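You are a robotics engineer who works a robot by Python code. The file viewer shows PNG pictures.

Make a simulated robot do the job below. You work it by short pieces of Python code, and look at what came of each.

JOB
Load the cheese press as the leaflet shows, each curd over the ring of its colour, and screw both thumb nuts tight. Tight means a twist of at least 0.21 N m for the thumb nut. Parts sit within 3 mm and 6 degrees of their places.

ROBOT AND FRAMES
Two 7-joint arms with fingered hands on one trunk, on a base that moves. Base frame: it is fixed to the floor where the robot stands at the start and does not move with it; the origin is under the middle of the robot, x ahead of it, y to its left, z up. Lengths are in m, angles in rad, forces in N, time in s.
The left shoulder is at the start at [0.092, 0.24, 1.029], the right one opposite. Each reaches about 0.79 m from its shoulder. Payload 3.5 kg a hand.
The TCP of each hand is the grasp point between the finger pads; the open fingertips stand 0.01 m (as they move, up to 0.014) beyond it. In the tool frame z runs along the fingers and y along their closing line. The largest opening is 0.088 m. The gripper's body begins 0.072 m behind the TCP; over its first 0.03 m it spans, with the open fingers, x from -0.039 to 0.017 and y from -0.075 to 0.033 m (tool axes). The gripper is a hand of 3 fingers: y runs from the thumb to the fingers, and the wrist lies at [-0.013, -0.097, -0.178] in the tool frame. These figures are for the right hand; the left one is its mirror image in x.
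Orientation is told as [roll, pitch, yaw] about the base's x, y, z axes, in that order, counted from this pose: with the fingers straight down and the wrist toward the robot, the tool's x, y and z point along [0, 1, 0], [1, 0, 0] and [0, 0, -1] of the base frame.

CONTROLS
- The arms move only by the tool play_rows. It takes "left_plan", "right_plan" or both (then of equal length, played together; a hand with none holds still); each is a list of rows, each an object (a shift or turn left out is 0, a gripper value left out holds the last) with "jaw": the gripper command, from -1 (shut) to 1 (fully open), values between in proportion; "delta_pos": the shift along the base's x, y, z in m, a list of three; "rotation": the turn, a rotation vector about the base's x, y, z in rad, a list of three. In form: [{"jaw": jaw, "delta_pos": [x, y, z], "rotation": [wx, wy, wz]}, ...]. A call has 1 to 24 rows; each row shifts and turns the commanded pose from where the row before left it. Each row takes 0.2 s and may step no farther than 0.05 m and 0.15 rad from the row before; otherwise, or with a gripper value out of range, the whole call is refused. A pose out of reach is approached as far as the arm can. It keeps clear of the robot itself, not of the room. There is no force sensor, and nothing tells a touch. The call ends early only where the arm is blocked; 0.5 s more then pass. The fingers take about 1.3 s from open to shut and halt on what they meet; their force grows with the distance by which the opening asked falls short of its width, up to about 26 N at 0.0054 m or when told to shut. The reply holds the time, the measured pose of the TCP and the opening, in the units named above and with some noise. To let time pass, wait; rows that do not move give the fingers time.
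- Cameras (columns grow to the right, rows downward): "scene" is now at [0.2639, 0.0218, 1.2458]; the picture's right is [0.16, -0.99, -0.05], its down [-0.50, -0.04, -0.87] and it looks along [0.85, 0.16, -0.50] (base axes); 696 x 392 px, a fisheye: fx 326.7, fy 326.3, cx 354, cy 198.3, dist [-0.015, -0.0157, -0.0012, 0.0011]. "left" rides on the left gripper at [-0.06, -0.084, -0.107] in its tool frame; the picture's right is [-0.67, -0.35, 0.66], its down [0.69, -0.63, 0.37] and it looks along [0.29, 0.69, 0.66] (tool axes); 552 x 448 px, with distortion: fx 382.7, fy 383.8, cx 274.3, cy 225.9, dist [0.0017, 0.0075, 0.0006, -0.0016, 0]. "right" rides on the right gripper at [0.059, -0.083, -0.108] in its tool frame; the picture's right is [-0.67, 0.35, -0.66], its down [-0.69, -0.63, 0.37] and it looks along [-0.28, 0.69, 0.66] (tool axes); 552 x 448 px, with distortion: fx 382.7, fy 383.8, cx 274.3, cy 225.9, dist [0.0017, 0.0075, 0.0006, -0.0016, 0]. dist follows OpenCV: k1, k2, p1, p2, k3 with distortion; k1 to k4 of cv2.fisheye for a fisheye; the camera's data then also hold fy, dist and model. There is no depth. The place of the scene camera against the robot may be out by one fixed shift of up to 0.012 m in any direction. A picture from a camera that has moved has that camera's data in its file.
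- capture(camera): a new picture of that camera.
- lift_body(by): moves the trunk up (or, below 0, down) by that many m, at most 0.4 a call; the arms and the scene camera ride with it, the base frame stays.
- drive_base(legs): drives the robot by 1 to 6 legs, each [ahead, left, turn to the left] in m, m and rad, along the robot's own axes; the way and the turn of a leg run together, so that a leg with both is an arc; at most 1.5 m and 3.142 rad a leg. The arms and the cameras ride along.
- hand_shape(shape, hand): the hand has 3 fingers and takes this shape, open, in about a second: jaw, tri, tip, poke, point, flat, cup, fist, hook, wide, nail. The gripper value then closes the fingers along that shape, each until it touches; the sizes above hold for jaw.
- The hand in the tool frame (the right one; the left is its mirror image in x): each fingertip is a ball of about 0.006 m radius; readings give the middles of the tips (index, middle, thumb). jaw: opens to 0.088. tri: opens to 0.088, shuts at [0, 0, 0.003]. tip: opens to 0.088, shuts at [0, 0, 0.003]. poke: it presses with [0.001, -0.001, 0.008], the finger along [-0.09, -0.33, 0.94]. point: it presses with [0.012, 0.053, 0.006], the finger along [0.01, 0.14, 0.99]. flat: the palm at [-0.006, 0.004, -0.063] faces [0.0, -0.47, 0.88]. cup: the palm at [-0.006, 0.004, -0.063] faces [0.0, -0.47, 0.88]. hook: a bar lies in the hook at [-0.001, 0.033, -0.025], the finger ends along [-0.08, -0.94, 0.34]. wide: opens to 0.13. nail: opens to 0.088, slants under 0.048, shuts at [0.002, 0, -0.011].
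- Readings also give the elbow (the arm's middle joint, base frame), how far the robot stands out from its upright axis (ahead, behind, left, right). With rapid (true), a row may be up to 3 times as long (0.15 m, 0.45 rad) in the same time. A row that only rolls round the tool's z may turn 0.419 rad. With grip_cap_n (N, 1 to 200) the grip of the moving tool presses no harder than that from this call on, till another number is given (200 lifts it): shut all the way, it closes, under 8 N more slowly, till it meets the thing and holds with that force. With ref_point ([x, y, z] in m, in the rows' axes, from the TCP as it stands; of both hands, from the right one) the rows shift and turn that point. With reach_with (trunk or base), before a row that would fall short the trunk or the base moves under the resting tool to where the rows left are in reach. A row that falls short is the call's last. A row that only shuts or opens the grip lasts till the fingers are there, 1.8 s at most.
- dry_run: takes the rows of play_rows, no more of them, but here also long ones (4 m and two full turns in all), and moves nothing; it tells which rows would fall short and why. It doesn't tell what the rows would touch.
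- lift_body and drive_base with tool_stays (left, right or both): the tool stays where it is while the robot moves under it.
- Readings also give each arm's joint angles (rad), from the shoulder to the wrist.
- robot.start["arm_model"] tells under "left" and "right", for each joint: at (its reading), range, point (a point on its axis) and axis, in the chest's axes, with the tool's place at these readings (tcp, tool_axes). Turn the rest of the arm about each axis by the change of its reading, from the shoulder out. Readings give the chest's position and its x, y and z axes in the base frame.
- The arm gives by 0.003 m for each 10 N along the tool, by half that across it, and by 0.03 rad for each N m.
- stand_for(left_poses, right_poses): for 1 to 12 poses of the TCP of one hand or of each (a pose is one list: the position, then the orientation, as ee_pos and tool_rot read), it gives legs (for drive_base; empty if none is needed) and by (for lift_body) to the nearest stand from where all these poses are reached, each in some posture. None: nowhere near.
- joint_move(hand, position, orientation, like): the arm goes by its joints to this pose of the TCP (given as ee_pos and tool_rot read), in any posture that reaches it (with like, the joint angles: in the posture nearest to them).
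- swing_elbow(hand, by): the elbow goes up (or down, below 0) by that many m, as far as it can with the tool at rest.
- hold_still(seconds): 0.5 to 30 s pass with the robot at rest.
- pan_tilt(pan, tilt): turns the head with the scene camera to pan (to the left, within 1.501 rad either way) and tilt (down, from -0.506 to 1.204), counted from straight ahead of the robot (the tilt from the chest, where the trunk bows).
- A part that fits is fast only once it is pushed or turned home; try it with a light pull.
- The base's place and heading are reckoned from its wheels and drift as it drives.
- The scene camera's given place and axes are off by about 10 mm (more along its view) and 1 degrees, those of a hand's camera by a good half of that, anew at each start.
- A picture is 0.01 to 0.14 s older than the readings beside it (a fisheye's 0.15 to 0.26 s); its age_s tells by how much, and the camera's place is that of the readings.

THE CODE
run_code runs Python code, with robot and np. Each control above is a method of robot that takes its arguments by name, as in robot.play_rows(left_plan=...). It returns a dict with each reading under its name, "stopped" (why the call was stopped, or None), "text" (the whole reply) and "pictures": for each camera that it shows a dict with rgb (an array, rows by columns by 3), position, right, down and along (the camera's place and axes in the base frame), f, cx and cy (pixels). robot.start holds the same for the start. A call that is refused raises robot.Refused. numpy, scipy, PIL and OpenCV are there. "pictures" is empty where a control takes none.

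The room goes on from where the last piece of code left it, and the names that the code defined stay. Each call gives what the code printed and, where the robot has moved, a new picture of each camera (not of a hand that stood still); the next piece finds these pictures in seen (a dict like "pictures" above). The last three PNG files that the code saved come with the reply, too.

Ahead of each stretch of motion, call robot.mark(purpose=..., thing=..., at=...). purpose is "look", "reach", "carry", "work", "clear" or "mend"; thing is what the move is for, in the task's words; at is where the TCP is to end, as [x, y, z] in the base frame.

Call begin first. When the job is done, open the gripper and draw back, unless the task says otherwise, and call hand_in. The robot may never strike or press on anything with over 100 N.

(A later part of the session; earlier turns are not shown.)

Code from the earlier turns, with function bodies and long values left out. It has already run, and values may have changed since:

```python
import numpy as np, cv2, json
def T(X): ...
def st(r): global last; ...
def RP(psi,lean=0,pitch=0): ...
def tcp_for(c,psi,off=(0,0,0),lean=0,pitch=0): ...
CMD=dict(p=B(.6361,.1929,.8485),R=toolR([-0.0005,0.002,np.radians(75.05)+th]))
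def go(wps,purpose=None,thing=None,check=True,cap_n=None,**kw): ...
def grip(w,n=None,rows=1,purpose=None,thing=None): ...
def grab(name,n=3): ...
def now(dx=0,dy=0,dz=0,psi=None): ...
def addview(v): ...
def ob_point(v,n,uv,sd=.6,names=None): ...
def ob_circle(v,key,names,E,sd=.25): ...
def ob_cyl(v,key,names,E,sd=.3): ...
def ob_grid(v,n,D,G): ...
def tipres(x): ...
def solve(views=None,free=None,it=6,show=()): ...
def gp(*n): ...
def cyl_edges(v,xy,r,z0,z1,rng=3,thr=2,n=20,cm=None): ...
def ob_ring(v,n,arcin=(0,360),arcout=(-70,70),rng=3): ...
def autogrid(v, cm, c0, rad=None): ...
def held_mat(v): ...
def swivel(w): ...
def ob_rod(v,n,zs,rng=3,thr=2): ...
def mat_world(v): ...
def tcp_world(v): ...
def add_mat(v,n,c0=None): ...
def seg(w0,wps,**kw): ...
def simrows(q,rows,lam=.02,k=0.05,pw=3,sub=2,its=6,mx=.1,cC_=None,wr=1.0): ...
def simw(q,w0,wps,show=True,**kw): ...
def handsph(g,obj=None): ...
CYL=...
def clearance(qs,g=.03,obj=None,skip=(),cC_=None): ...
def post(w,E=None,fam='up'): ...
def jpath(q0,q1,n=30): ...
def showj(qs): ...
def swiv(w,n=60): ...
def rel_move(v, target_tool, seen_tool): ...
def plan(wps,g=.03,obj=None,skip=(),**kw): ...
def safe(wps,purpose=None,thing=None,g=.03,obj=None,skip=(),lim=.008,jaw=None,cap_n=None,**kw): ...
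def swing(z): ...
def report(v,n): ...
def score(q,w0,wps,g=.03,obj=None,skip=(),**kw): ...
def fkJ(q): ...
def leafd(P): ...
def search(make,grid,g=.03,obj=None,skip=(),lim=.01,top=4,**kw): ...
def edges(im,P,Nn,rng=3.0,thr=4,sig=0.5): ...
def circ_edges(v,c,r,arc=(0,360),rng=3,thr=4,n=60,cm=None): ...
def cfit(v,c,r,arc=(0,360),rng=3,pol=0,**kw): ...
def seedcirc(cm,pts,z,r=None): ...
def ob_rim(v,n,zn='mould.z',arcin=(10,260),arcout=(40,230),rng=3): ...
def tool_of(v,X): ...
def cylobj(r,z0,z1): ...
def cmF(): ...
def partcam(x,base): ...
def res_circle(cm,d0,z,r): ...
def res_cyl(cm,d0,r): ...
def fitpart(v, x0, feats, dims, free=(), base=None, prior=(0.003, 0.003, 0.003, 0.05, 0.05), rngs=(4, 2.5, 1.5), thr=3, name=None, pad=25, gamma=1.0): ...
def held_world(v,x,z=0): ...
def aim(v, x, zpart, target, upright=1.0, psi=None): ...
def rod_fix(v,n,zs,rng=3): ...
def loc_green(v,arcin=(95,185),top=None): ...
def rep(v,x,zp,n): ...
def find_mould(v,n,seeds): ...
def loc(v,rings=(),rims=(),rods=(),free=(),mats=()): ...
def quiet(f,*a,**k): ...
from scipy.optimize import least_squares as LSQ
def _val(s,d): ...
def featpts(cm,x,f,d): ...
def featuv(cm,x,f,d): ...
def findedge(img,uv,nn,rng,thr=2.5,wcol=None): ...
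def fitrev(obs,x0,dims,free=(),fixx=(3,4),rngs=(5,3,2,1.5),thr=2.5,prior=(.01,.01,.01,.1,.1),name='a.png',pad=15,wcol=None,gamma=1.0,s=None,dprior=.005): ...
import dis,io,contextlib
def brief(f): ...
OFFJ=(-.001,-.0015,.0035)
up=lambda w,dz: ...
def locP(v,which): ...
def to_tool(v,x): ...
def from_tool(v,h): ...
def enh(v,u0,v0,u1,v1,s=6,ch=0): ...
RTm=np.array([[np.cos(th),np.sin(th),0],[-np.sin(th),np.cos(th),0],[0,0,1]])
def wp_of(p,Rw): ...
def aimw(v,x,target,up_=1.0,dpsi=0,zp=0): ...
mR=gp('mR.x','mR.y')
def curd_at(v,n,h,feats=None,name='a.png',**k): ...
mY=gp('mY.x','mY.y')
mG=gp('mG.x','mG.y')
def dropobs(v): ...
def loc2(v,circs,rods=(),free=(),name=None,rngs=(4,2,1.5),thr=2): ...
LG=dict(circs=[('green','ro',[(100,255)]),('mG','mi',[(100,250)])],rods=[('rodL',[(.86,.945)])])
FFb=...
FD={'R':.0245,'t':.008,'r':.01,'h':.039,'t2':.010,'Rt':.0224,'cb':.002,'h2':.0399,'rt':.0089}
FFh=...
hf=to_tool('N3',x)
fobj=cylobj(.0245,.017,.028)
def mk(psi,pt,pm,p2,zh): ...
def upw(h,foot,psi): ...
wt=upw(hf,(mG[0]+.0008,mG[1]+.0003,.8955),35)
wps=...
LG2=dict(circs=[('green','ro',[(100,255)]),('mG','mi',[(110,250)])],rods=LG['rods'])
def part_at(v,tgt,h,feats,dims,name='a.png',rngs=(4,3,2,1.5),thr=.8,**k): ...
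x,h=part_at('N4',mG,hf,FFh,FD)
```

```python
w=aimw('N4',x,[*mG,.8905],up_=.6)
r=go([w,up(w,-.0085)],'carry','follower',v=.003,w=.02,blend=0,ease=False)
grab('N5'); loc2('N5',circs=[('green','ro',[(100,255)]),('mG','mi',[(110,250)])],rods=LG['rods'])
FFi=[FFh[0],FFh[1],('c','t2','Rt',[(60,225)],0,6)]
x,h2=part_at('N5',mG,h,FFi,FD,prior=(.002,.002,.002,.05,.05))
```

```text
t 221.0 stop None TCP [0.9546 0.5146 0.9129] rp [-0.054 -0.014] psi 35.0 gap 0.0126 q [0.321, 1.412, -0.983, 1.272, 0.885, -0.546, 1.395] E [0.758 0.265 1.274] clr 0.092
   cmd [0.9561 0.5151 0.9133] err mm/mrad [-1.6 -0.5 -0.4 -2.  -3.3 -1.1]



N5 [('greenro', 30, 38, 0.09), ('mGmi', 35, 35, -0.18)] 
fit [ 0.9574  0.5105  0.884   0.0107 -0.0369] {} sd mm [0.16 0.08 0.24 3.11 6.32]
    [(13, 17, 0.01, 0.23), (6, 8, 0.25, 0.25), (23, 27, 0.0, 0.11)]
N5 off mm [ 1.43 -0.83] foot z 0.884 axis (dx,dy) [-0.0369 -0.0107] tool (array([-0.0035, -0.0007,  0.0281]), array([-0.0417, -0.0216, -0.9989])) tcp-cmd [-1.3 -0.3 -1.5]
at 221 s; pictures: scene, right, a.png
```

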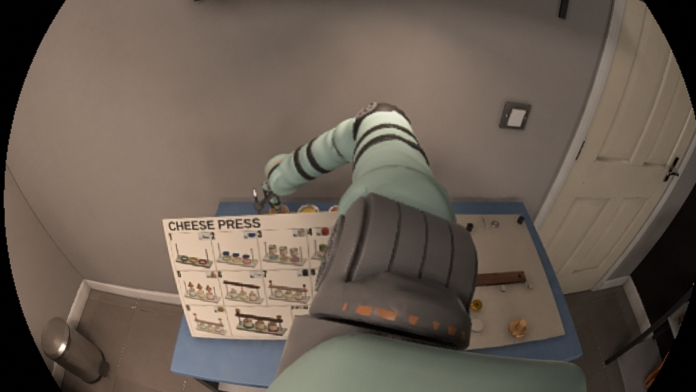

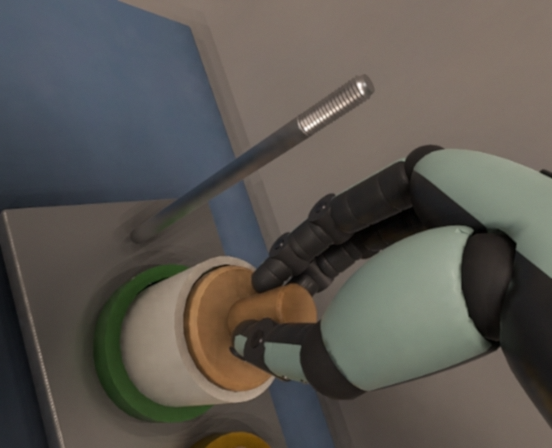

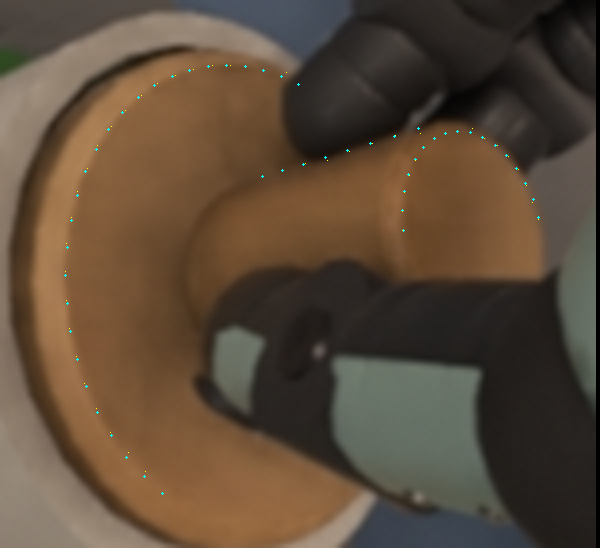

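```python
grip(.042,200,purpose='clear',thing='follower')
grab('N6'); loc2('N6',circs=[('green','ro',[(100,255)]),('mG','mi',[(110,220)])],rods=LG['rods'])
FFs=[('c','h2','rt',[(0,360)],0,10),('s','t2+.005','h-.002','r',(1,-1),8),('c','t2','Rt',[(40,215)],0,6)]
x,d=fitrev([('N6',FFs)],[*mG,.882],FD,fixx=(),rngs=(5,3,2,1.5),thr=.8,name='a.png')
CYL['fG']=(*mG,.923,.01)
def mk(psi,pt,p2,pm,y3):
    wg=tcp_for((.7219,.1903,.854),psi,OFFJ,0,0)
    return [now(0,0,.05),(.968,.46,1.0,p2,0,pt),(.978,.35,1.008,pm,0,pt),(.965,y3,1.008,pm,0,0),(.85,.16,.97,psi,0,0),up(wg,.06),up(wg,.024),wg]
search(mk,[(60,75,90),(0,-3),(35,),(65,),(.22,)],g=.045,skip=('mG','fG','fol1'),top=6,v=.04)
for v,p in [('N1',None),('N2',None),('N3',None)]:
    x,d=fitrev([(v,[('c','h2','rt',[(0,360)],0,12),('c','t','R',[(-80,80)],0,6)])],[.7219,.1903,.8295],FD,fixx=(2,3,4),rngs=(8,5,3,2,1.5),thr=1.,name='b.png')
```

```text
t 222.6 stop None TCP [0.9545 0.5144 0.9128] rp [-0.053 -0.016] psi 35.0 gap 0.0399 q [0.323, 1.412, -0.984, 1.272, 0.887, -0.546, 1.395] E [0.758 0.265 1.274] clr 0.092
   cmd [0.9561 0.5151 0.9133] err mm/mrad [-1.6 -0.7 -0.5 -0.  -4.3 -1.1]
[[0.0048, 0.026, 0.004], [-0.0086, 0.0267, 0.0036], [0.0, -0.0286, 0.0027]]



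N6 [('greenro', 28, 38, -0.12), ('mGmi', 26, 27, 0.05)] 
fit [ 0.9572  0.5116  0.8814  0.0488 -0.0305] {} sd mm [0.15 0.15 0.14 4.78 5.16]
    [(27, 36, 0.0, 0.29), (14, 16, 0.14, 0.64), (23, 29, 0.04, 0.26)]
0.22 (60, -3, 35, 65, 0.22) 0.21 0.55 [-0.51  1.58 -1.27  1.82  1.54  1.02 -0.51  0.73  0.13  1.32] {'leaf': (0.032, 0, 16), 'wall': (0.028, 3, 4), 'table': (0.02, 19, 1), 'rodR': (0.02, 7, 2), 'rodL': (0.019, 0, 5)}
0.22 (75, -3, 35, 65, 0.22) 0.21 0.54 [-0.53  1.59 -1.24  1.74  1.28  0.95 -0.44  0.73  0.13  1.32] {'leaf': (0.032, 0, 16), 'wall': (0.028, 3, 4), 'table': (0.02, 19, 1), 'rodR': (0.02, 7, 2), 'rodL': (0.019, 0, 5)}
0.22 (90, -3, 35, 65, 0.22) 0.22 0.55 [-0.52  1.59 -1.21  1.66  1.    0.9  -0.36  0.73  0.14  1.32] {'leaf': (0.032, 0, 16), 'wall': (0.028, 3, 4), 'table': (0.02, 19, 1), 'rodR': (0.02, 7, 2), 'rodL': (0.019, 0, 5)}
2.02 (90, 0, 35, 65, 0.22) 0.87 0.05 [-0.99  0.49  0.51  1.64  2.03 -1.05 -1.25  0.5   0.    1.19] {'leaf': (0.032, 0, 16), 'wall': (0.027, 3, 4), 'table': (0.02, 19, 1), 'rodR': (0.022, 7, 2), 'rodL': (0.019, 0, 5)}
2.14 (75, 0, 35, 65, 0.22) 0.88 0.05 [-0.99  0.36  0.57  1.72  1.84 -0.94 -1.02  0.47  0.    1.17] {'leaf': (0.032, 0, 16), 'wall': (0.027, 3, 4), 'table': (0.02, 19, 1), 'rodR': (0.022, 7, 2), 'rodL': (0.019, 0, 5)}
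2.56 (60, 0, 35, 65, 0.22) 0.88 0.05 [-1.    0.25  0.59  1.8   1.61 -0.82 -0.76  0.44  0.01  1.16] {'leaf': (0.032, 0, 16), 'wall': (0.027, 3, 4), 'table': (0.02, 19, 1), 'rodR': (0.02, 11, 0), 'rodL': (0.019, 0, 5)}
fit [0.722  0.1894 0.8295 0.     0.    ] {} sd mm [0.03 0.03]
    [(23, 30, 0.14, 0.23), (20, 26, -0.16, 0.21)]
fit [0.7222 0.1893 0.8295 0.     0.    ] {} sd mm [0.03 0.04]
    [(21, 30, 0.51, 0.51), (16, 26, -0.46, 0.46)]
fit [0.7219 0.1879 0.8295 0.     0.    ] {} sd mm [0.03 0.04]
    [(22, 30, 0.19, 0.37), (22, 26, -0.24, 0.37)]
at 223 s; pictures: scene, right, a.png, b.png
```

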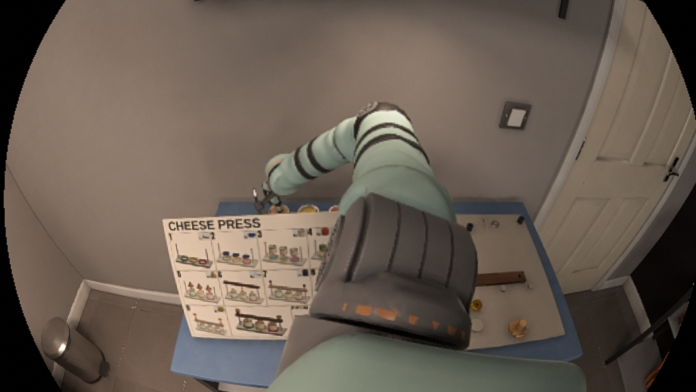

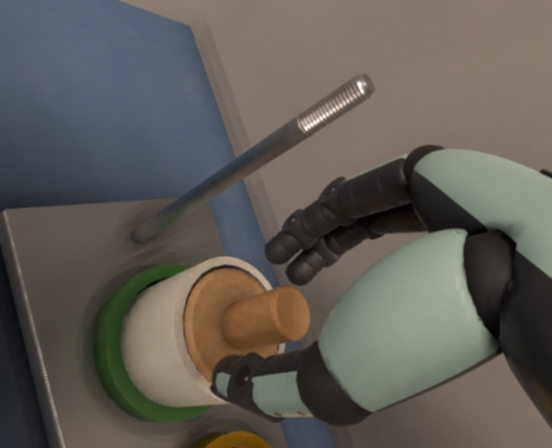

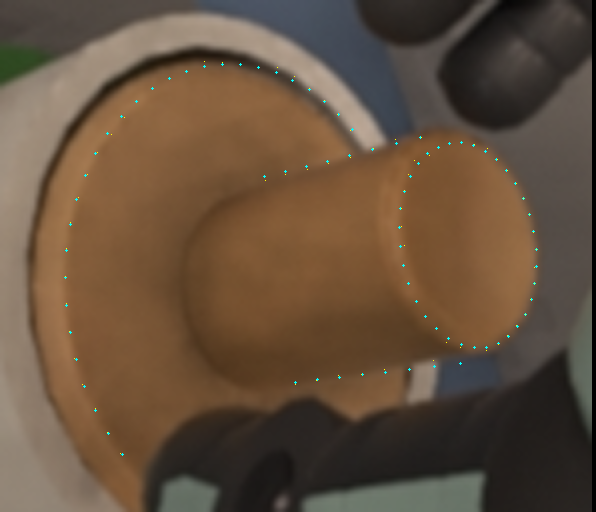

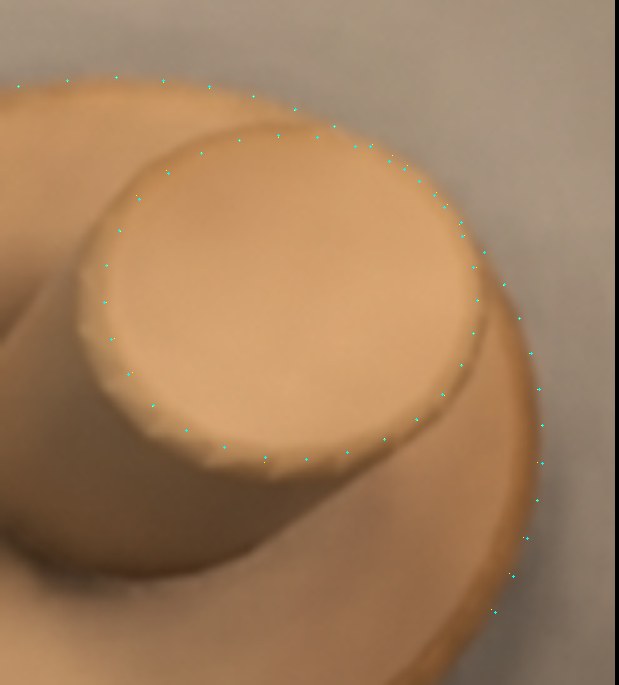

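```python
FFs2=[('c','h2','rt',[(-50,50),(120,240)],0,10),('s','t2+.005','h-.002','r',(1,-1),8),('c','t2','Rt',[(100,215)],0,6),('c','t2','Rt',[(20,50)],0,6),('c','t','R',[(70,110)],0,6)]
x,d=fitrev([('N6',FFs2)],[*mG,.882],FD,fixx=(3,4),rngs=(3,2,1.5),thr=.8,name='a.png',s=8)
x,d=fitrev([('N6',FFs2)],x,FD,fixx=(),rngs=(2,1.5),thr=.8,name='b.png',s=8)
```

```text
fit [0.9567 0.5103 0.881  0.     0.    ] {} sd mm [0.11 0.04 0.12]
    [(18, 22, -0.18, 0.21), (15, 16, -0.33, 0.5), (17, 19, 0.06, 0.12), (4, 5, 0.05, 0.59), (6, 6, -0.07, 0.13)]
fit [0.9566 0.5103 0.8808 0.0019 0.0077] {} sd mm [0.13 0.07 0.15 2.83 3.11]
    [(18, 22, -0.0, 0.13), (15, 16, -0.27, 0.47), (17, 19, 0.04, 0.12), (4, 5, 0.43, 0.77), (6, 6, -0.07, 0.14)]
at 223 s; pictures: a.png, b.png
```

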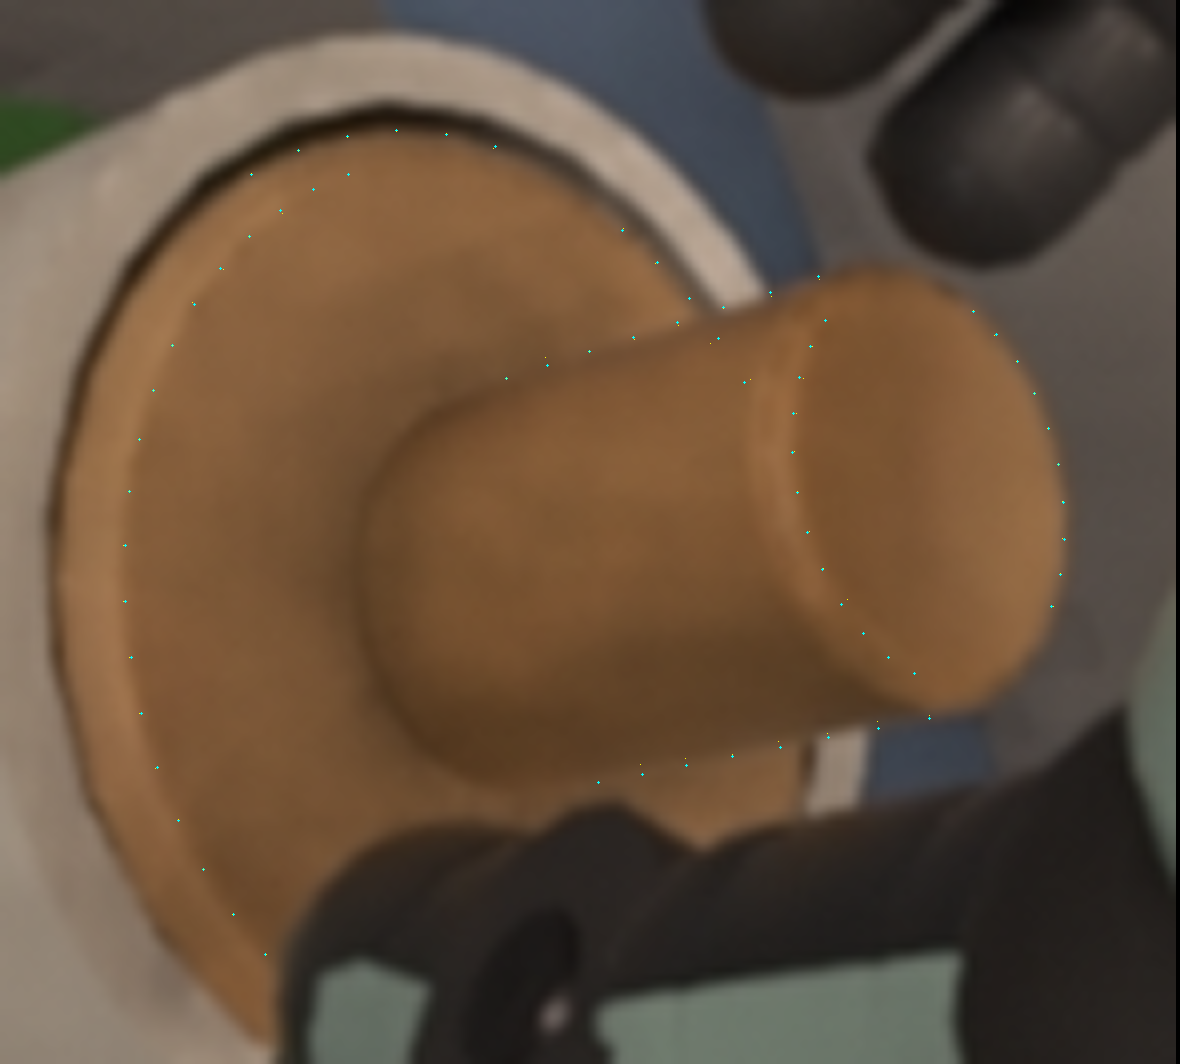

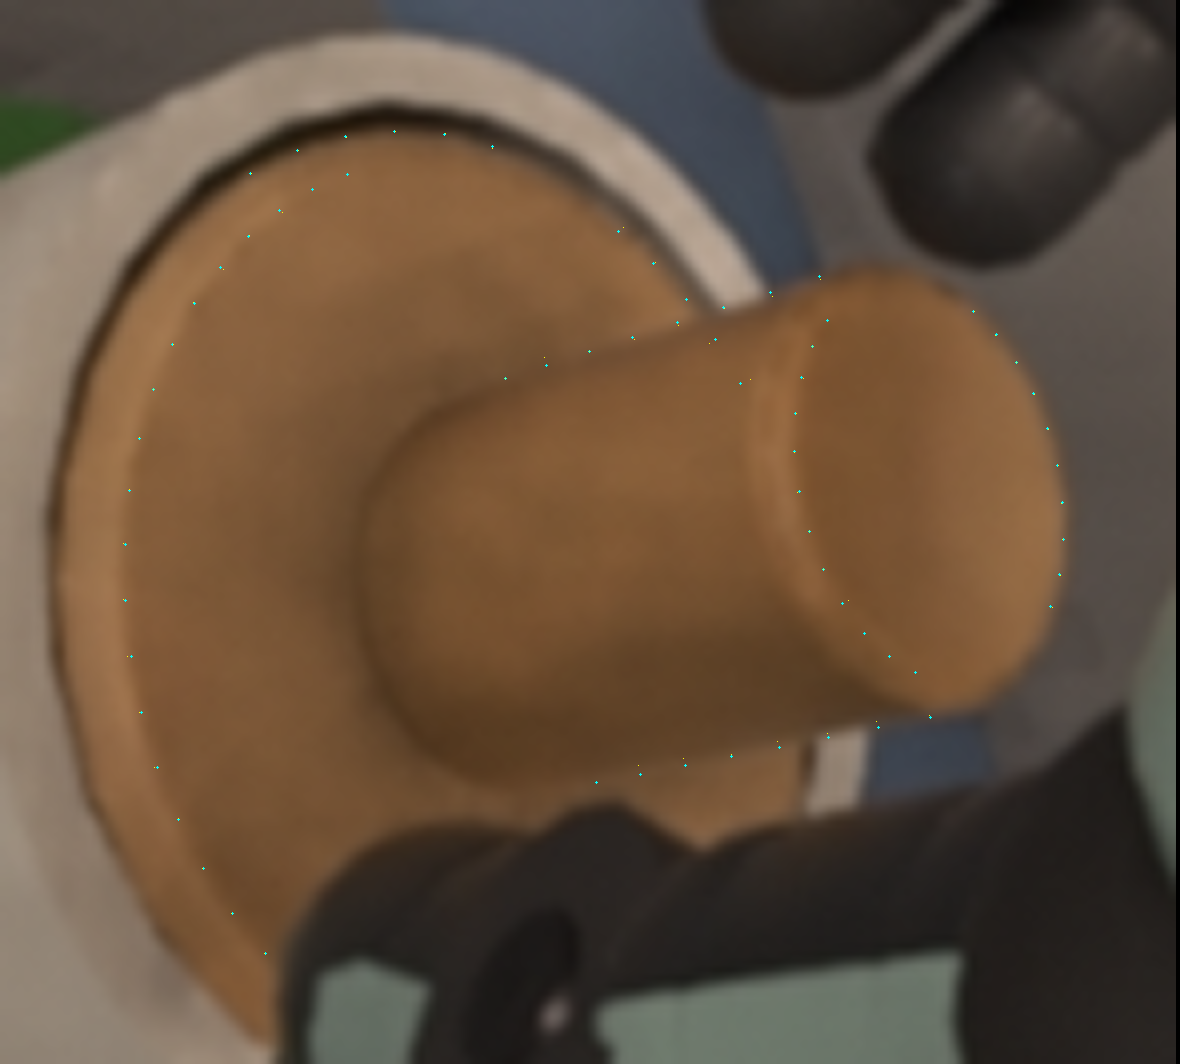

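```python
FFh=[('c','h2','rt',[(-5,35),(125,175)],0,8),('s','t2+.005','h-.002','r',(1,),8),('c','t','R',[(60,95),(270,290)],0,5),('c','t2','Rt',[(105,225)],0,6),('c','cb','R',[(120,250)],0,6)]
FFi=[FFh[0],FFh[1],('c','t2','Rt',[(105,225)],0,6),('c','t','R',[(65,100)],0,6)]
FFo=[FFh[0],('s','t2+.005','h-.002','r',(1,-1),8),('c','t','R',[(50,215)],0,6),('c','t2','Rt',[(105,215)],0,6)]
CYL['fol1']=(.722,.1892,.87,.01)
wg=tcp_for((.722,.1892,.8545),70,(-.0015,-.002,.0035),0,0); wg=(wg[0]+.001,wg[1]+.0005,wg[2]-.0003)+wg[3:]
wps=[now(0,0,.05),(.968,.46,1.0,35,0,-3),(.978,.35,1.008,65,0,-3),(.965,.22,1.008,65,0,0),(.85,.16,.97,70,0,0),up(wg,.07),up(wg,.03),wg]
r=safe(wps,'reach','follower',g=.045,skip=('mG','fG','fol1'),jaw=.042,v=.038)
grab('O1')
x,d=fitrev([('O1',FFo)],[.722,.1892,.8295],FD,fixx=(3,4),rngs=(8,5,3,2,1.5),thr=1.,name='a.png')
print(tool_of('O1',x[:3]+[0,0,.025]))
```

```text
plan n 21 end q [-0.52  1.59 -1.25  1.76  1.37  0.97 -0.46] E [0.73 0.13 1.32] maxdq 0.22 mg 0.54 err 0.000 {'leaf': (0.031, 0, 16), 'wall': (0.028, 3, 4), 'table': (0.02, 20, 1), 'rodR': (0.022, 7, 2), 'rodL': (0.019, 0, 5)}
t 228.0 stop None TCP [0.7208 0.1901 0.8574] rp [0.002 0.   ] psi 69.9 gap 0.0402 q [-0.581, 1.58, -1.173, 1.761, 1.365, 0.941, -0.454] E [0.726 0.133 1.32 ] clr 0.194
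   cmd [0.7223 0.1921 0.8577] err mm/mrad [-1.5 -2.  -0.3  0.7  1.9 -1.7]
fit [0.7229 0.1895 0.829  0.     0.    ] {} sd mm [0.08 0.07 0.14]
    [(11, 11, -0.03, 0.12), (15, 16, -0.29, 0.31), (27, 27, -0.12, 0.23), (16, 18, 0.09, 0.21)]
[-0.0019 -0.0007  0.0031]
at 228 s; pictures: scene, right, a.png
```

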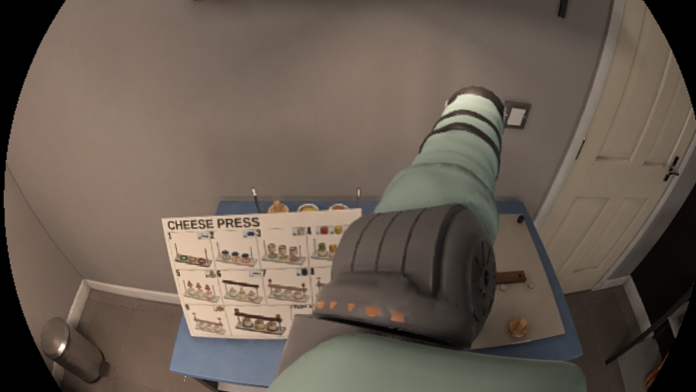

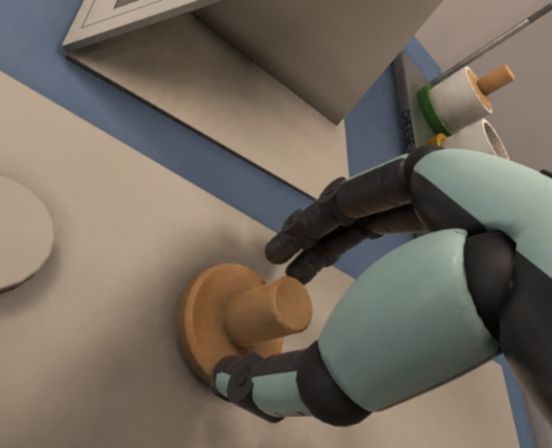

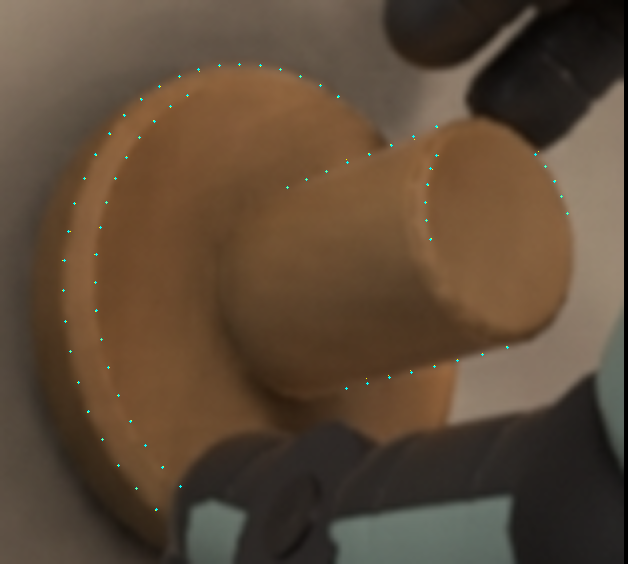

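```python
xs=x.copy(); CYL.pop('fol1',None)
grip(0,10,purpose='reach',thing='follower')
r=go([now(0,0,.018)],'carry','follower',v=.008)
grab('O2'); print(last['right_fingertips'])
x,d=fitrev([('O2',FFh)],xs[:3]+[0,0,.018],FD,fixx=(),rngs=(6,4,3,2,1.5),thr=1.,name='a.png')
hf=to_tool('O2',x); print(hf)
def mk(psi,pt,pm):
    wt=upw(hf,(mY[0]+.0003,mY[1],.8965),psi)
    return [now(0,0,.05),(.85,.16,.99,70,0,0),(.975,.22,1.024,pm,0,0),(.978,.345,1.024,pm,0,pt),up(wt,.05),wt]
search(mk,[(55,60,65),(0,-3),(65,70)],g=.018,obj=fobj,skip=('mY',),top=6,v=.04)
```

```text
t 229.9 stop None TCP [0.7209 0.1903 0.8572] rp [0.003 0.   ] psi 69.8 gap 0.0122 q [-0.581, 1.58, -1.173, 1.759, 1.367, 0.941, -0.454] E [0.727 0.131 1.32 ] clr 0.194
   cmd [0.7223 0.1921 0.8577] err mm/mrad [-1.3 -1.8 -0.5  1.   2.8 -2.7]
[[0.0059, 0.0104, 0.0031], [-0.0095, 0.0134, 0.0033], [0.0005, -0.0132, 0.0023]]
t 231.1 stop None TCP [0.7219 0.1915 0.8753] rp [0.003 0.002] psi 69.8 gap 0.0142 q [-0.606, 1.642, -1.169, 1.82, 1.37, 0.969, -0.461] E [0.73  0.139 1.337] clr 0.195
   cmd [0.7223 0.1921 0.8757] err mm/mrad [-0.3 -0.5 -0.4 -0.8  3.5 -2.7]
[[0.0059, 0.0104, 0.0031], [-0.0095, 0.0134, 0.0033], [0.0005, -0.0132, 0.0023]]
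fit [ 0.7236  0.1897  0.8484 -0.0192  0.0341] {} sd mm [0.07 0.06 0.14 3.1  3.1 ]
    [(11, 11, 0.14, 0.25), (8, 8, 0.09, 0.16), (10, 11, -0.01, 0.12), (18, 20, 0.07, 0.09), (21, 21, -0.06, 0.2)]
(array([-0.0024, -0.001 ,  0.0268]), array([-0.0245,  0.0288, -0.9993]))
0.22 (65, 0, 70) 0.19 0.48 [ 0.07  1.57 -0.99  1.22  0.06  0.26  1.51  0.76  0.21  1.31] {'leaf': (0.043, 15, 16), 'wall': (0.034, 10, 11), 'table': (0.042, 0, 39), 'rodR': (0.022, 9, 35), 'mG': (0.036, 15, 35), 'mR': (0.033, 15, 39), 'fG': (0.043, 15, 3)}
0.22 (65, -3, 70) 0.2 0.48 [ 0.09  1.58 -1.02  1.22  0.12  0.26  1.47  0.76  0.21  1.31] {'leaf': (0.043, 15, 16), 'wall': (0.035, 10, 11), 'table': (0.042, 0, 39), 'rodR': (0.022, 9, 34), 'mG': (0.036, 15, 35), 'mR': (0.033, 15, 39), 'fG': (0.043, 15, 3)}
0.22 (65, 0, 65) 0.2 0.48 [ 0.06  1.57 -0.98  1.22  0.05  0.26  1.52  0.76  0.21  1.31] {'leaf': (0.043, 15, 16), 'wall': (0.034, 10, 11), 'table': (0.042, 0, 39), 'rodR': (0.022, 9, 34), 'mG': (0.036, 15, 35), 'mR': (0.033, 15, 39), 'fG': (0.043, 15, 3)}
0.22 (65, -3, 65) 0.2 0.48 [ 0.09  1.58 -1.02  1.22  0.11  0.26  1.47  0.76  0.21  1.31] {'leaf': (0.043, 15, 16), 'wall': (0.035, 10, 11), 'table': (0.042, 0, 39), 'rodR': (0.022, 10, 40), 'mG': (0.036, 15, 35), 'mR': (0.033, 15, 39), 'fG': (0.043, 15, 3)}
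0.22 (60, 0, 65) 0.2 0.48 [ 0.07  1.59 -1.    1.27  0.13  0.16  1.57  0.76  0.21  1.31] {'leaf': (0.039, 15, 16), 'wall': (0.034, 10, 11), 'table': (0.042, 0, 39), 'rodR': (0.022, 9, 34), 'mG': (0.036, 15, 35), 'mR': (0.032, 15, 39), 'fG': (0.044, 15, 3)}
0.22 (60, 0, 70) 0.22 0.48 [ 0.07  1.59 -1.    1.27  0.14  0.16  1.56  0.76  0.21  1.31] {'leaf': (0.039, 15, 16), 'wall': (0.034, 10, 11), 'table': (0.042, 0, 39), 'rodR': (0.022, 9, 35), 'mG': (0.036, 15, 35), 'mR': (0.032, 15, 39), 'fG': (0.044, 15, 3)}
at 231 s; pictures: scene, right, a.png
```

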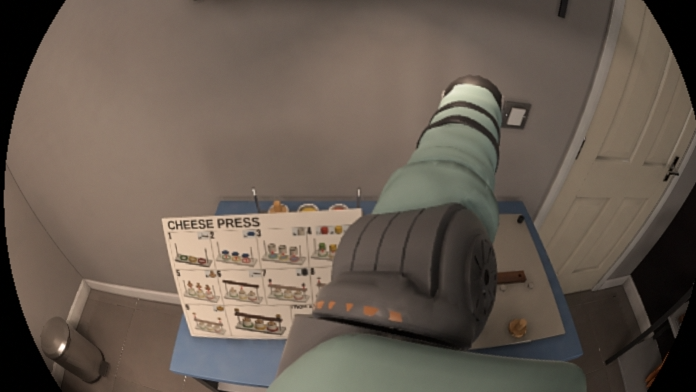

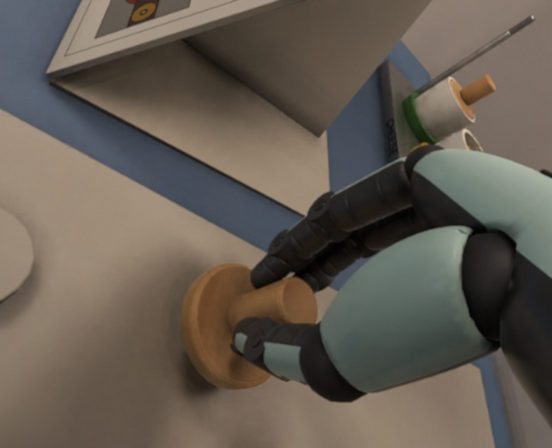

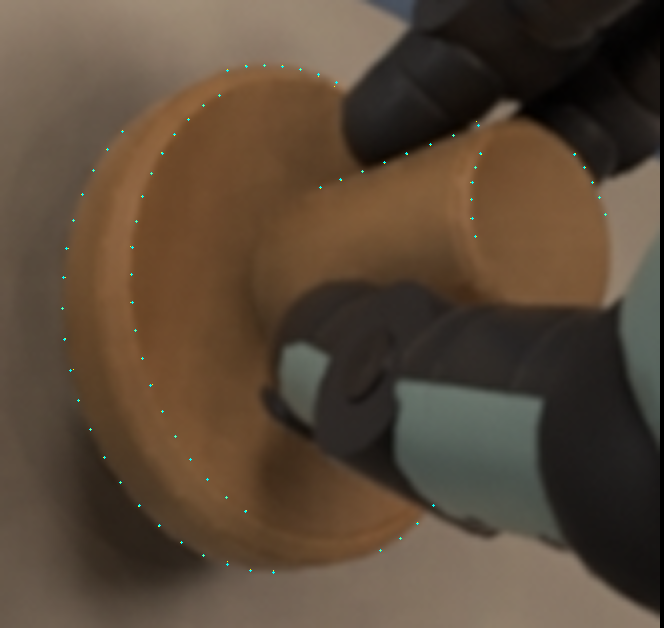

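```python
def loc2q(*a,**k):
    with contextlib.redirect_stdout(io.StringIO()) as b: loc2(*a,**k)
    print(b.getvalue().strip())
loc2q('L6',[('yel','ro',[(100,255)]),('green','ro',[(100,250)]),('mG','mi',[(0,360)]),('mY','mi',[(-60,200)])],free=('mY.x','mY.y'))
loc2q('K12',[('red','ro',[(100,255)]),('yel','ro',[(100,250)]),('mY','mi',[(0,360)]),('mR','mi',[(-60,200)])],free=('mR.x','mR.y'))
print(gp('mY.x','mY.y')-mY,gp('mR.x','mR.y')-mR); mY=gp('mY.x','mY.y'); mR=gp('mR.x','mR.y')
wps=mk(62,0,68)
r=safe(wps,'carry','follower',g=.018,obj=fobj,skip=('mY',),v=.04)
grab('O3')
LY2=dict(circs=[('yel','ro',[(100,255)]),('green','ro',[(100,250)]),('mY','mi',[(110,250)])],rods=[('rodL',[(.90,.945)])])
loc2q('O3',**LY2,name='b.png')
x,h=part_at('O3',mY,hf,FFh,FD)
```

```text
L6 [('yelro', 36, 38, -0.04), ('greenro', 36, 37, 0.04), ('mGmi', 90, 90, -0.02), ('mYmi', 62, 65, -0.0)]
K12 [('redro', 19, 38, -0.17), ('yelro', 37, 37, 0.42), ('mYmi', 90, 90, -0.1), ('mRmi', 62, 65, -0.02)]
[-0.0007 -0.0001] [-0.0009 -0.0022]
plan n 16 end q [ 0.06  1.58 -0.99  1.25  0.11  0.2   1.54] E [0.76 0.21 1.31] maxdq 0.20 mg 0.48 err 0.000 {'leaf': (0.04, 15, 16), 'wall': (0.034, 10, 11), 'table': (0.042, 0, 39), 'rodR': (0.022, 9, 34), 'mG': (0.036, 15, 35), 'mR': (0.032, 15, 39), 'fG': (0.044, 15, 3)}
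t 234.9 stop None TCP [0.9526 0.426  0.9223] rp [-0.024 -0.027] psi 61.8 gap 0.0129 q [0.045, 1.585, -0.969, 1.26, 0.072, 0.194, 1.576] E [0.755 0.214 1.308] clr 0.116
   cmd [0.9542 0.4278 0.9232] err mm/mrad [-1.5 -1.8 -0.9 -1.3  1.3 -4.1]
O3 [('yelro', 38, 38, 0.11), ('greenro', 36, 37, 0.02), ('mYmi', 34, 35, -0.07)]
fit [0.9562 0.425  0.8951 0.003  0.0137] {} sd mm [0.09 0.06 0.13 2.84 3.48]
    [(11, 11, 0.11, 0.22), (7, 8, 0.3, 0.3), (11, 11, -0.08, 0.21), (19, 20, -0.01, 0.13), (21, 21, -0.02, 0.14)]
O3 off mm [-0.24 -1.17] foot z 0.8951 axis (dx,dy) [ 0.0137 -0.003 ] tool (array([-0.0034, -0.0013,  0.0271]), array([-0.0377,  0.0319, -0.9988])) tcp-cmd [-1.2 -0.4 -1. ]
at 235 s; pictures: scene, right, b.png, a.png
```

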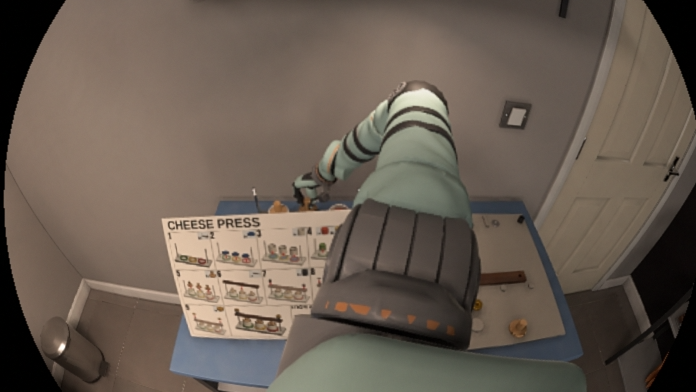

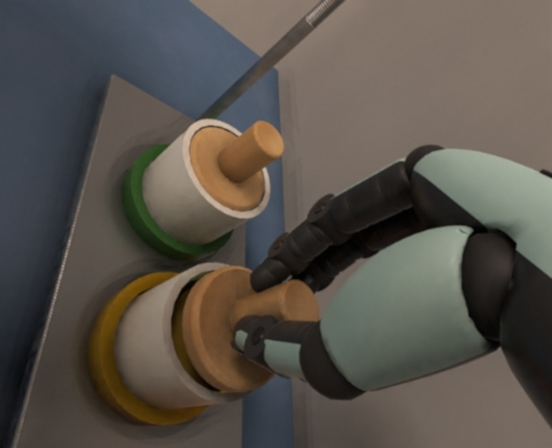

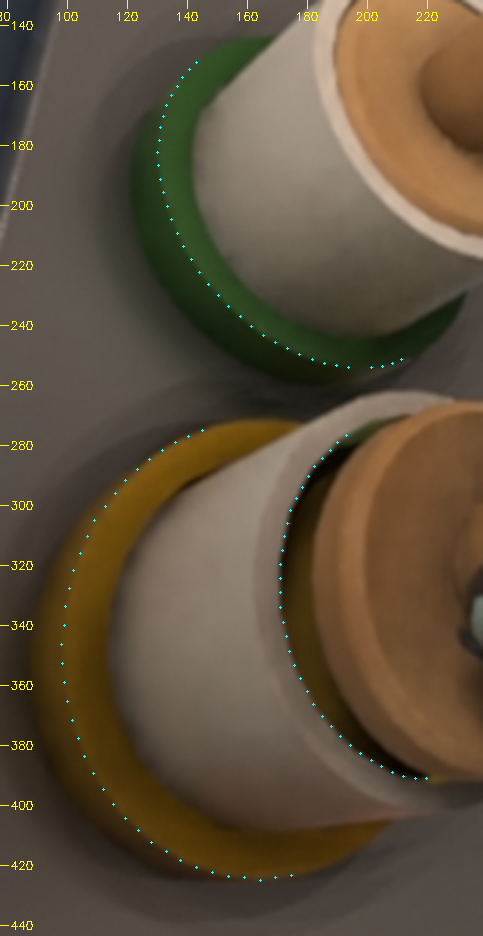

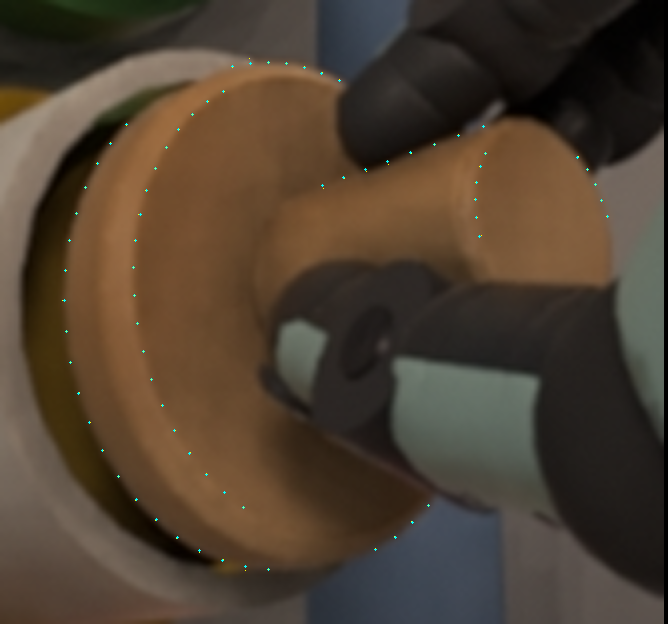

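```python
w=aimw('O3',x,[mY[0],mY[1]-.0002,.8918],up_=0)
r=go([w,up(w,-.0095)],'carry','follower',v=.003,w=.02,blend=0,ease=False)
grab('O4'); loc2q('O4',**LY2)
x,h2=part_at('O4',mY,h,FFi,FD,prior=(.002,.002,.002,.05,.05))
```

```text
t 237.0 stop None TCP [0.9516 0.4272 0.9096] rp [-0.024 -0.027] psi 61.8 gap 0.0127 q [0.058, 1.545, -0.974, 1.225, 0.063, 0.192, 1.564] E [0.753 0.215 1.297] clr 0.107
   cmd [0.9544 0.4287 0.9104] err mm/mrad [-2.8 -1.5 -0.8 -1.3  1.3 -4.1]
O4 [('yelro', 38, 38, -0.14), ('greenro', 37, 37, -0.04), ('mYmi', 35, 35, 0.18)]
fit [0.956  0.4265 0.8828 0.0329 0.0118] {} sd mm [0.16 0.12 0.19 3.51 5.78]
    [(11, 11, -0.12, 0.22), (7, 8, 0.63, 0.67), (19, 20, -0.09, 0.21), (5, 5, 0.24, 0.24)]
O4 off mm [-0.49  0.37] foot z 0.8828 axis (dx,dy) [ 0.0118 -0.0329] tool (array([-0.0031, -0.0004,  0.027 ]), array([-0.05  ,  0.0003, -0.9987])) tcp-cmd [-1.8 -0.7 -0.7]
at 237 s; pictures: scene, right, a.png
```

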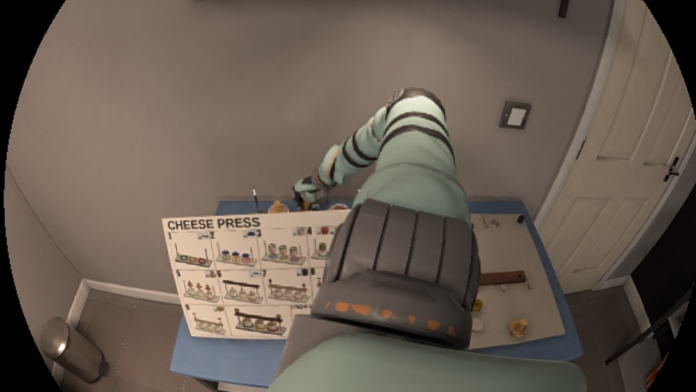

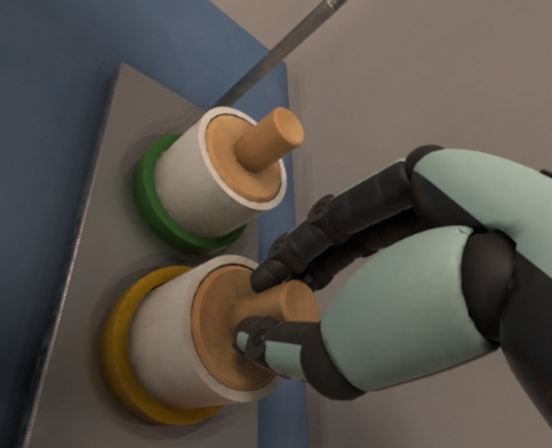

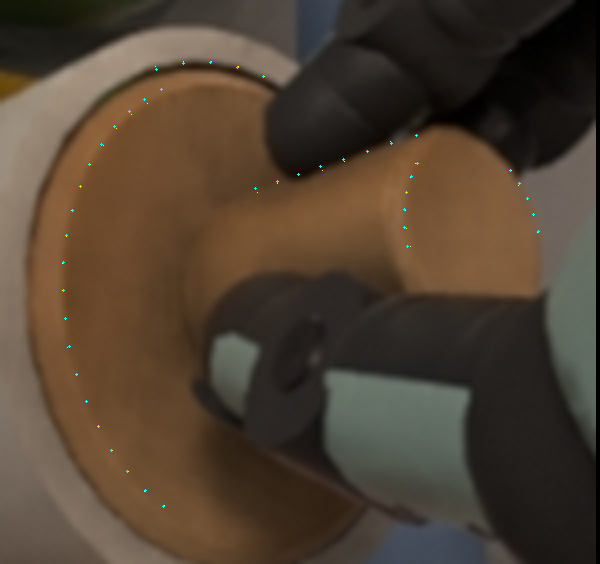

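```python
grip(.042,200,purpose='clear',thing='follower')
grab('O5'); loc2q('O5',**LY2)
x,d=fitrev([('O5',FFs2)],[*mY,.881],FD,fixx=(),rngs=(3,2,1.5),thr=.8,name='a.png')
CYL['fY']=(*mY,.923,.01)
def mk(psi,pm,ln):
    wg=tcp_for((.601,-.104,.8545),psi,OFFJ,ln,0)
    return [now(0,0,.05),(.978,.365,1.008,68,0,0),(.975,.24,1.008,68,0,0),(.80,.05,.97,pm,ln/2,0),up(wg,.06),up(wg,.024),wg]
search(mk,[(0,15,30,45),(25,45),(0,5)],g=.045,skip=('mY','fY','fol3'),top=8,v=.045)
qs=np.array(last['right_joint angles'])
for psi in (50,55,60,65):
  for ln in (0,5,10):
    w=tcp_for((*mR,.881),psi,hf[0],ln,0)
    q=post(w,E=1.32)
    print(psi,ln,np.round(q,2) if q is not None else q,clearance([np.r_[q][:7]],g=.042,skip=('mR',)))
```

```text
t 238.6 stop None TCP [0.9517 0.4271 0.9098] rp [-0.024 -0.027] psi 61.8 gap 0.0394 q [0.056, 1.546, -0.974, 1.225, 0.063, 0.194, 1.562] E [0.753 0.215 1.297] clr 0.108
   cmd [0.9544 0.4287 0.9104] err mm/mrad [-2.7 -1.6 -0.6 -1.3  1.3 -4.1]
[[0.0055, 0.0258, 0.0046], [-0.0095, 0.0282, 0.0042], [0.0003, -0.0267, 0.0033]]
O5 [('yelro', 37, 38, -0.05), ('greenro', 36, 37, -0.06), ('mYmi', 29, 35, 0.08)]
fit [ 0.9568  0.4254  0.882  -0.0001  0.0027] {} sd mm [0.14 0.1  0.17 2.16 3.24]
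    [(19, 22, -0.14, 0.18), (15, 16, 0.14, 0.36), (17, 19, 0.06, 0.26), (3, 5, 0.39, 0.39), (6, 6, 0.06, 0.11)]
0.63 (0, 45, 5) 0.22 0.16 [-0.9   1.13 -1.41  1.49  1.78  1.49 -0.09  0.63  0.03  1.26] {'leaf': (0.042, 0, 16), 'wall': (0.035, 3, 11), 'table': (0.022, 20, 0), 'rodR': (0.024, 3, 2), 'mG': (0.036, 0, 0), 'mR': (0.037, 0, 2), 'fG': (0.024, 0, 0)}
0.64 (0, 25, 5) 0.28 0.18 [-0.88  1.13 -1.43  1.49  1.78  1.5  -0.09  0.63  0.03  1.26] {'leaf': (0.042, 0, 16), 'wall': (0.035, 3, 11), 'table': (0.022, 19, 0), 'rodR': (0.024, 3, 2), 'mG': (0.037, 0, 0), 'mR': (0.038, 0, 2), 'fG': (0.025, 0, 0)}
0.69 (0, 45, 0) 0.21 0.14 [-0.91  1.1  -1.41  1.42  1.67  1.5   0.02  0.62  0.02  1.26] {'leaf': (0.042, 0, 16), 'wall': (0.035, 3, 11), 'table': (0.022, 20, 1), 'rodR': (0.024, 3, 2), 'mG': (0.036, 0, 0), 'mR': (0.037, 0, 2), 'fG': (0.024, 0, 0)}
0.69 (0, 25, 0) 0.27 0.16 [-0.9   1.1  -1.43  1.42  1.68  1.51  0.02  0.63  0.02  1.26] {'leaf': (0.042, 0, 16), 'wall': (0.035, 3, 11), 'table': (0.022, 19, 1), 'rodR': (0.024, 3, 2), 'mG': (0.037, 0, 0), 'mR': (0.038, 0, 2), 'fG': (0.025, 0, 0)}
0.72 (15, 25, 5) 0.28 0.16 [-0.9   1.09 -1.44  1.37  1.57  1.56 -0.2   0.62  0.02  1.25] {'leaf': (0.042, 0, 16), 'wall': (0.035, 3, 11), 'table': (0.022, 19, 0), 'rodR': (0.024, 3, 2), 'mG': (0.037, 0, 0), 'mR': (0.038, 0, 2), 'fG': (0.025, 0, 0)}
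0.72 (15, 45, 5) 0.22 0.13 [-0.92  1.09 -1.4   1.37  1.56  1.54 -0.2   0.62  0.02  1.26] {'leaf': (0.042, 0, 16), 'wall': (0.035, 3, 11), 'table': (0.022, 19, 0), 'rodR': (0.024, 3, 2), 'mG': (0.036, 0, 0), 'mR': (0.037, 0, 2), 'fG': (0.024, 0, 0)}
0.75 (15, 25, 0) 0.27 0.14 [-0.92  1.06 -1.43  1.29  1.47  1.57 -0.08  0.62  0.02  1.25] {'leaf': (0.042, 0, 16), 'wall': (0.035, 3, 11), 'table': (0.022, 19, 1), 'rodR': (0.024, 3, 2), 'mG': (0.037, 0, 0), 'mR': (0.038, 0, 2), 'fG': (0.025, 0, 0)}
0.76 (15, 45, 0) 0.21 0.12 [-0.93  1.06 -1.4   1.29  1.46  1.55 -0.08  0.61  0.02  1.25] {'leaf': (0.042, 0, 16), 'wall': (0.035, 3, 11), 'table': (0.022, 19, 1), 'rodR': (0.024, 3, 2), 'mG': (0.036, 0, 0), 'mR': (0.037, 0, 2), 'fG': (0.024, 0, 0)}
50 0 [ 0.95  1.54 -2.55  1.27  1.51  0.66  0.53] {'rodR': (0.011, 0, 10), 'mY': (0.018, 0, 0), 'fY': (0.03, 0, 3)}
50 5 [ 1.    1.55 -2.55  1.35  1.73  0.58  0.28] {'leaf': (0.036, 0, 16), 'rodR': (0.019, 0, 10), 'mY': (0.016, 0, 0), 'fY': (0.027, 0, 3)}
50 10 [ 1.04  1.56 -2.55  1.42  2.    0.55 -0.02] {'leaf': (0.024, 0, 16), 'rodR': (0.028, 0, 10), 'mY': (0.014, 0, 0), 'fY': (0.023, 0, 3)}
55 0 [ 0.93  1.52 -2.56  1.23  1.4   0.73  0.56] {'rodR': (0.008, 0, 10), 'mY': (0.015, 0, 0), 'fY': (0.026, 0, 3)}
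55 5 [ 0.99  1.54 -2.56  1.32  1.59  0.64  0.33] {'leaf': (0.044, 0, 16), 'rodR': (0.016, 0, 10), 'mY': (0.013, 0, 0), 'fY': (0.023, 0, 3)}
55 10 [ 1.02  1.56 -2.56  1.39  1.83  0.59  0.05] {'leaf': (0.032, 0, 16), 'rodR': (0.025, 0, 10), 'mY': (0.011, 0, 0), 'fY': (0.02, 0, 3)}
60 0 [ 0.9   1.51 -2.54  1.18  1.28  0.78  0.57] {'rodR': (0.005, 0, 10), 'mY': (0.012, 0, 0), 'fY': (0.023, 0, 3)}
60 5 [ 0.95  1.54 -2.54  1.28  1.46  0.68  0.37] {'rodR': (0.013, 0, 10), 'mY': (0.011, 0, 0), 'fY': (0.02, 0, 3)}
60 10 [ 1.    1.55 -2.56  1.36  1.69  0.63  0.11] {'leaf': (0.042, 0, 16), 'rodR': (0.021, 0, 10), 'mY': (0.009, 0, 0), 'fY': (0.017, 0, 3)}
65 0 [ 0.88  1.49 -2.56  1.13  1.19  0.86  0.57] {'rodR': (0.002, 0, 10), 'mY': (0.01, 0, 0), 'fY': (0.02, 0, 3)}
65 5 [ 0.93  1.53 -2.55  1.24  1.35  0.75  0.38] {'rodR': (0.01, 0, 10), 'mY': (0.009, 0, 0), 'fY': (0.017, 0, 3)}
65 10 [ 0.97  1.55 -2.54  1.32  1.55  0.67  0.15] {'rodR': (0.018, 0, 10), 'mY': (0.007, 0, 0), 'fY': (0.015, 0, 3)}
at 239 s; pictures: scene, right, a.png
```

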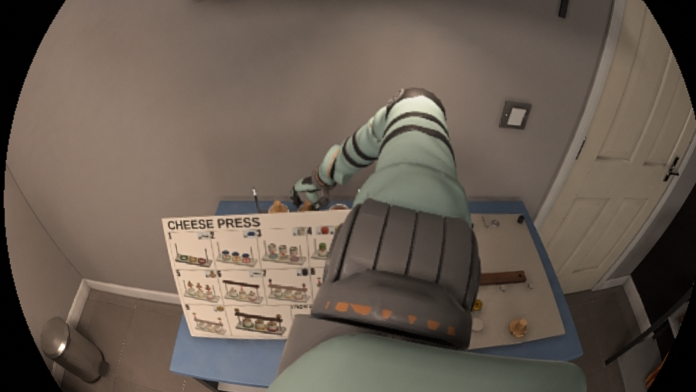

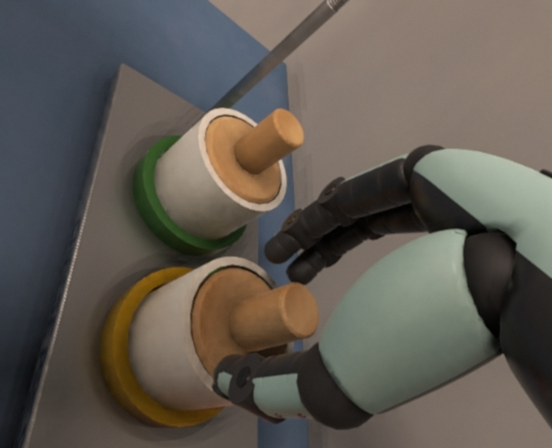

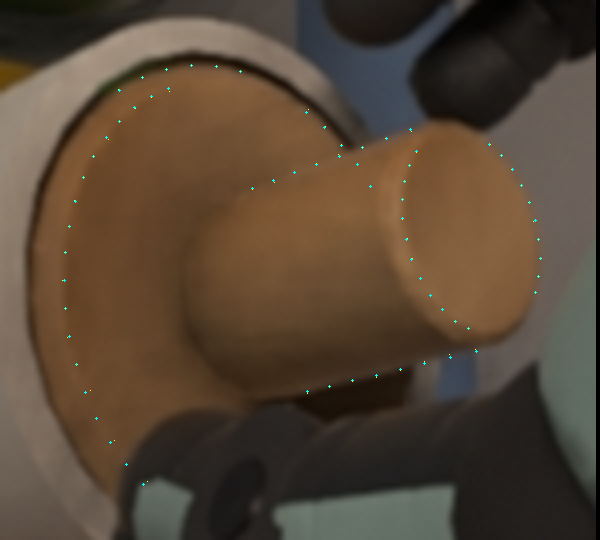

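```python
wps=mk(0,35,6)
r=safe(wps[:-2]+[up(wps[-1],.035)],'reach','follower',g=.045,skip=('mY','fY'),jaw=.042,v=.045)
grab('P1')
x,d=fitrev([('P1',FFo)],[.601,-.104,.8295],FD,fixx=(2,3,4),rngs=(14,8,5,3,2,1.5),thr=1.5,name='a.png')
```

```text
plan n 19 end q [-0.95  1.22 -1.42  1.62  1.75  1.56 -0.13] E [0.65 0.03 1.29] maxdq 0.27 mg 0.18 err 0.000 {'leaf': (0.042, 0, 16), 'wall': (0.035, 3, 11), 'rodR': (0.024, 3, 2), 'fol3': (0.039, 18, 0), 'mG': (0.036, 0, 0), 'mR': (0.038, 0, 2), 'fG': (0.025, 0, 0)}
t 243.6 stop None TCP [ 0.6003 -0.1032  0.8914] rp [-0.105 -0.001] psi 0.1 gap 0.0396 q [-0.846, 1.216, -1.545, 1.6, 1.775, 1.597, -0.113] E [0.654 0.043 1.276] clr 0.331
   cmd [ 0.6025 -0.1026  0.8929] err mm/mrad [-2.2 -0.6 -1.5 -0.3 -1.   2. ]
fit [ 0.5995 -0.0976  0.8295  0.      0.    ] {} sd mm [0.04 0.04]
    [(0, 11, 0, 0), (10, 16, 0.09, 0.13), (11, 27, -0.32, 0.39), (16, 18, 0.25, 0.25)]
at 244 s; pictures: scene, right, a.png
```

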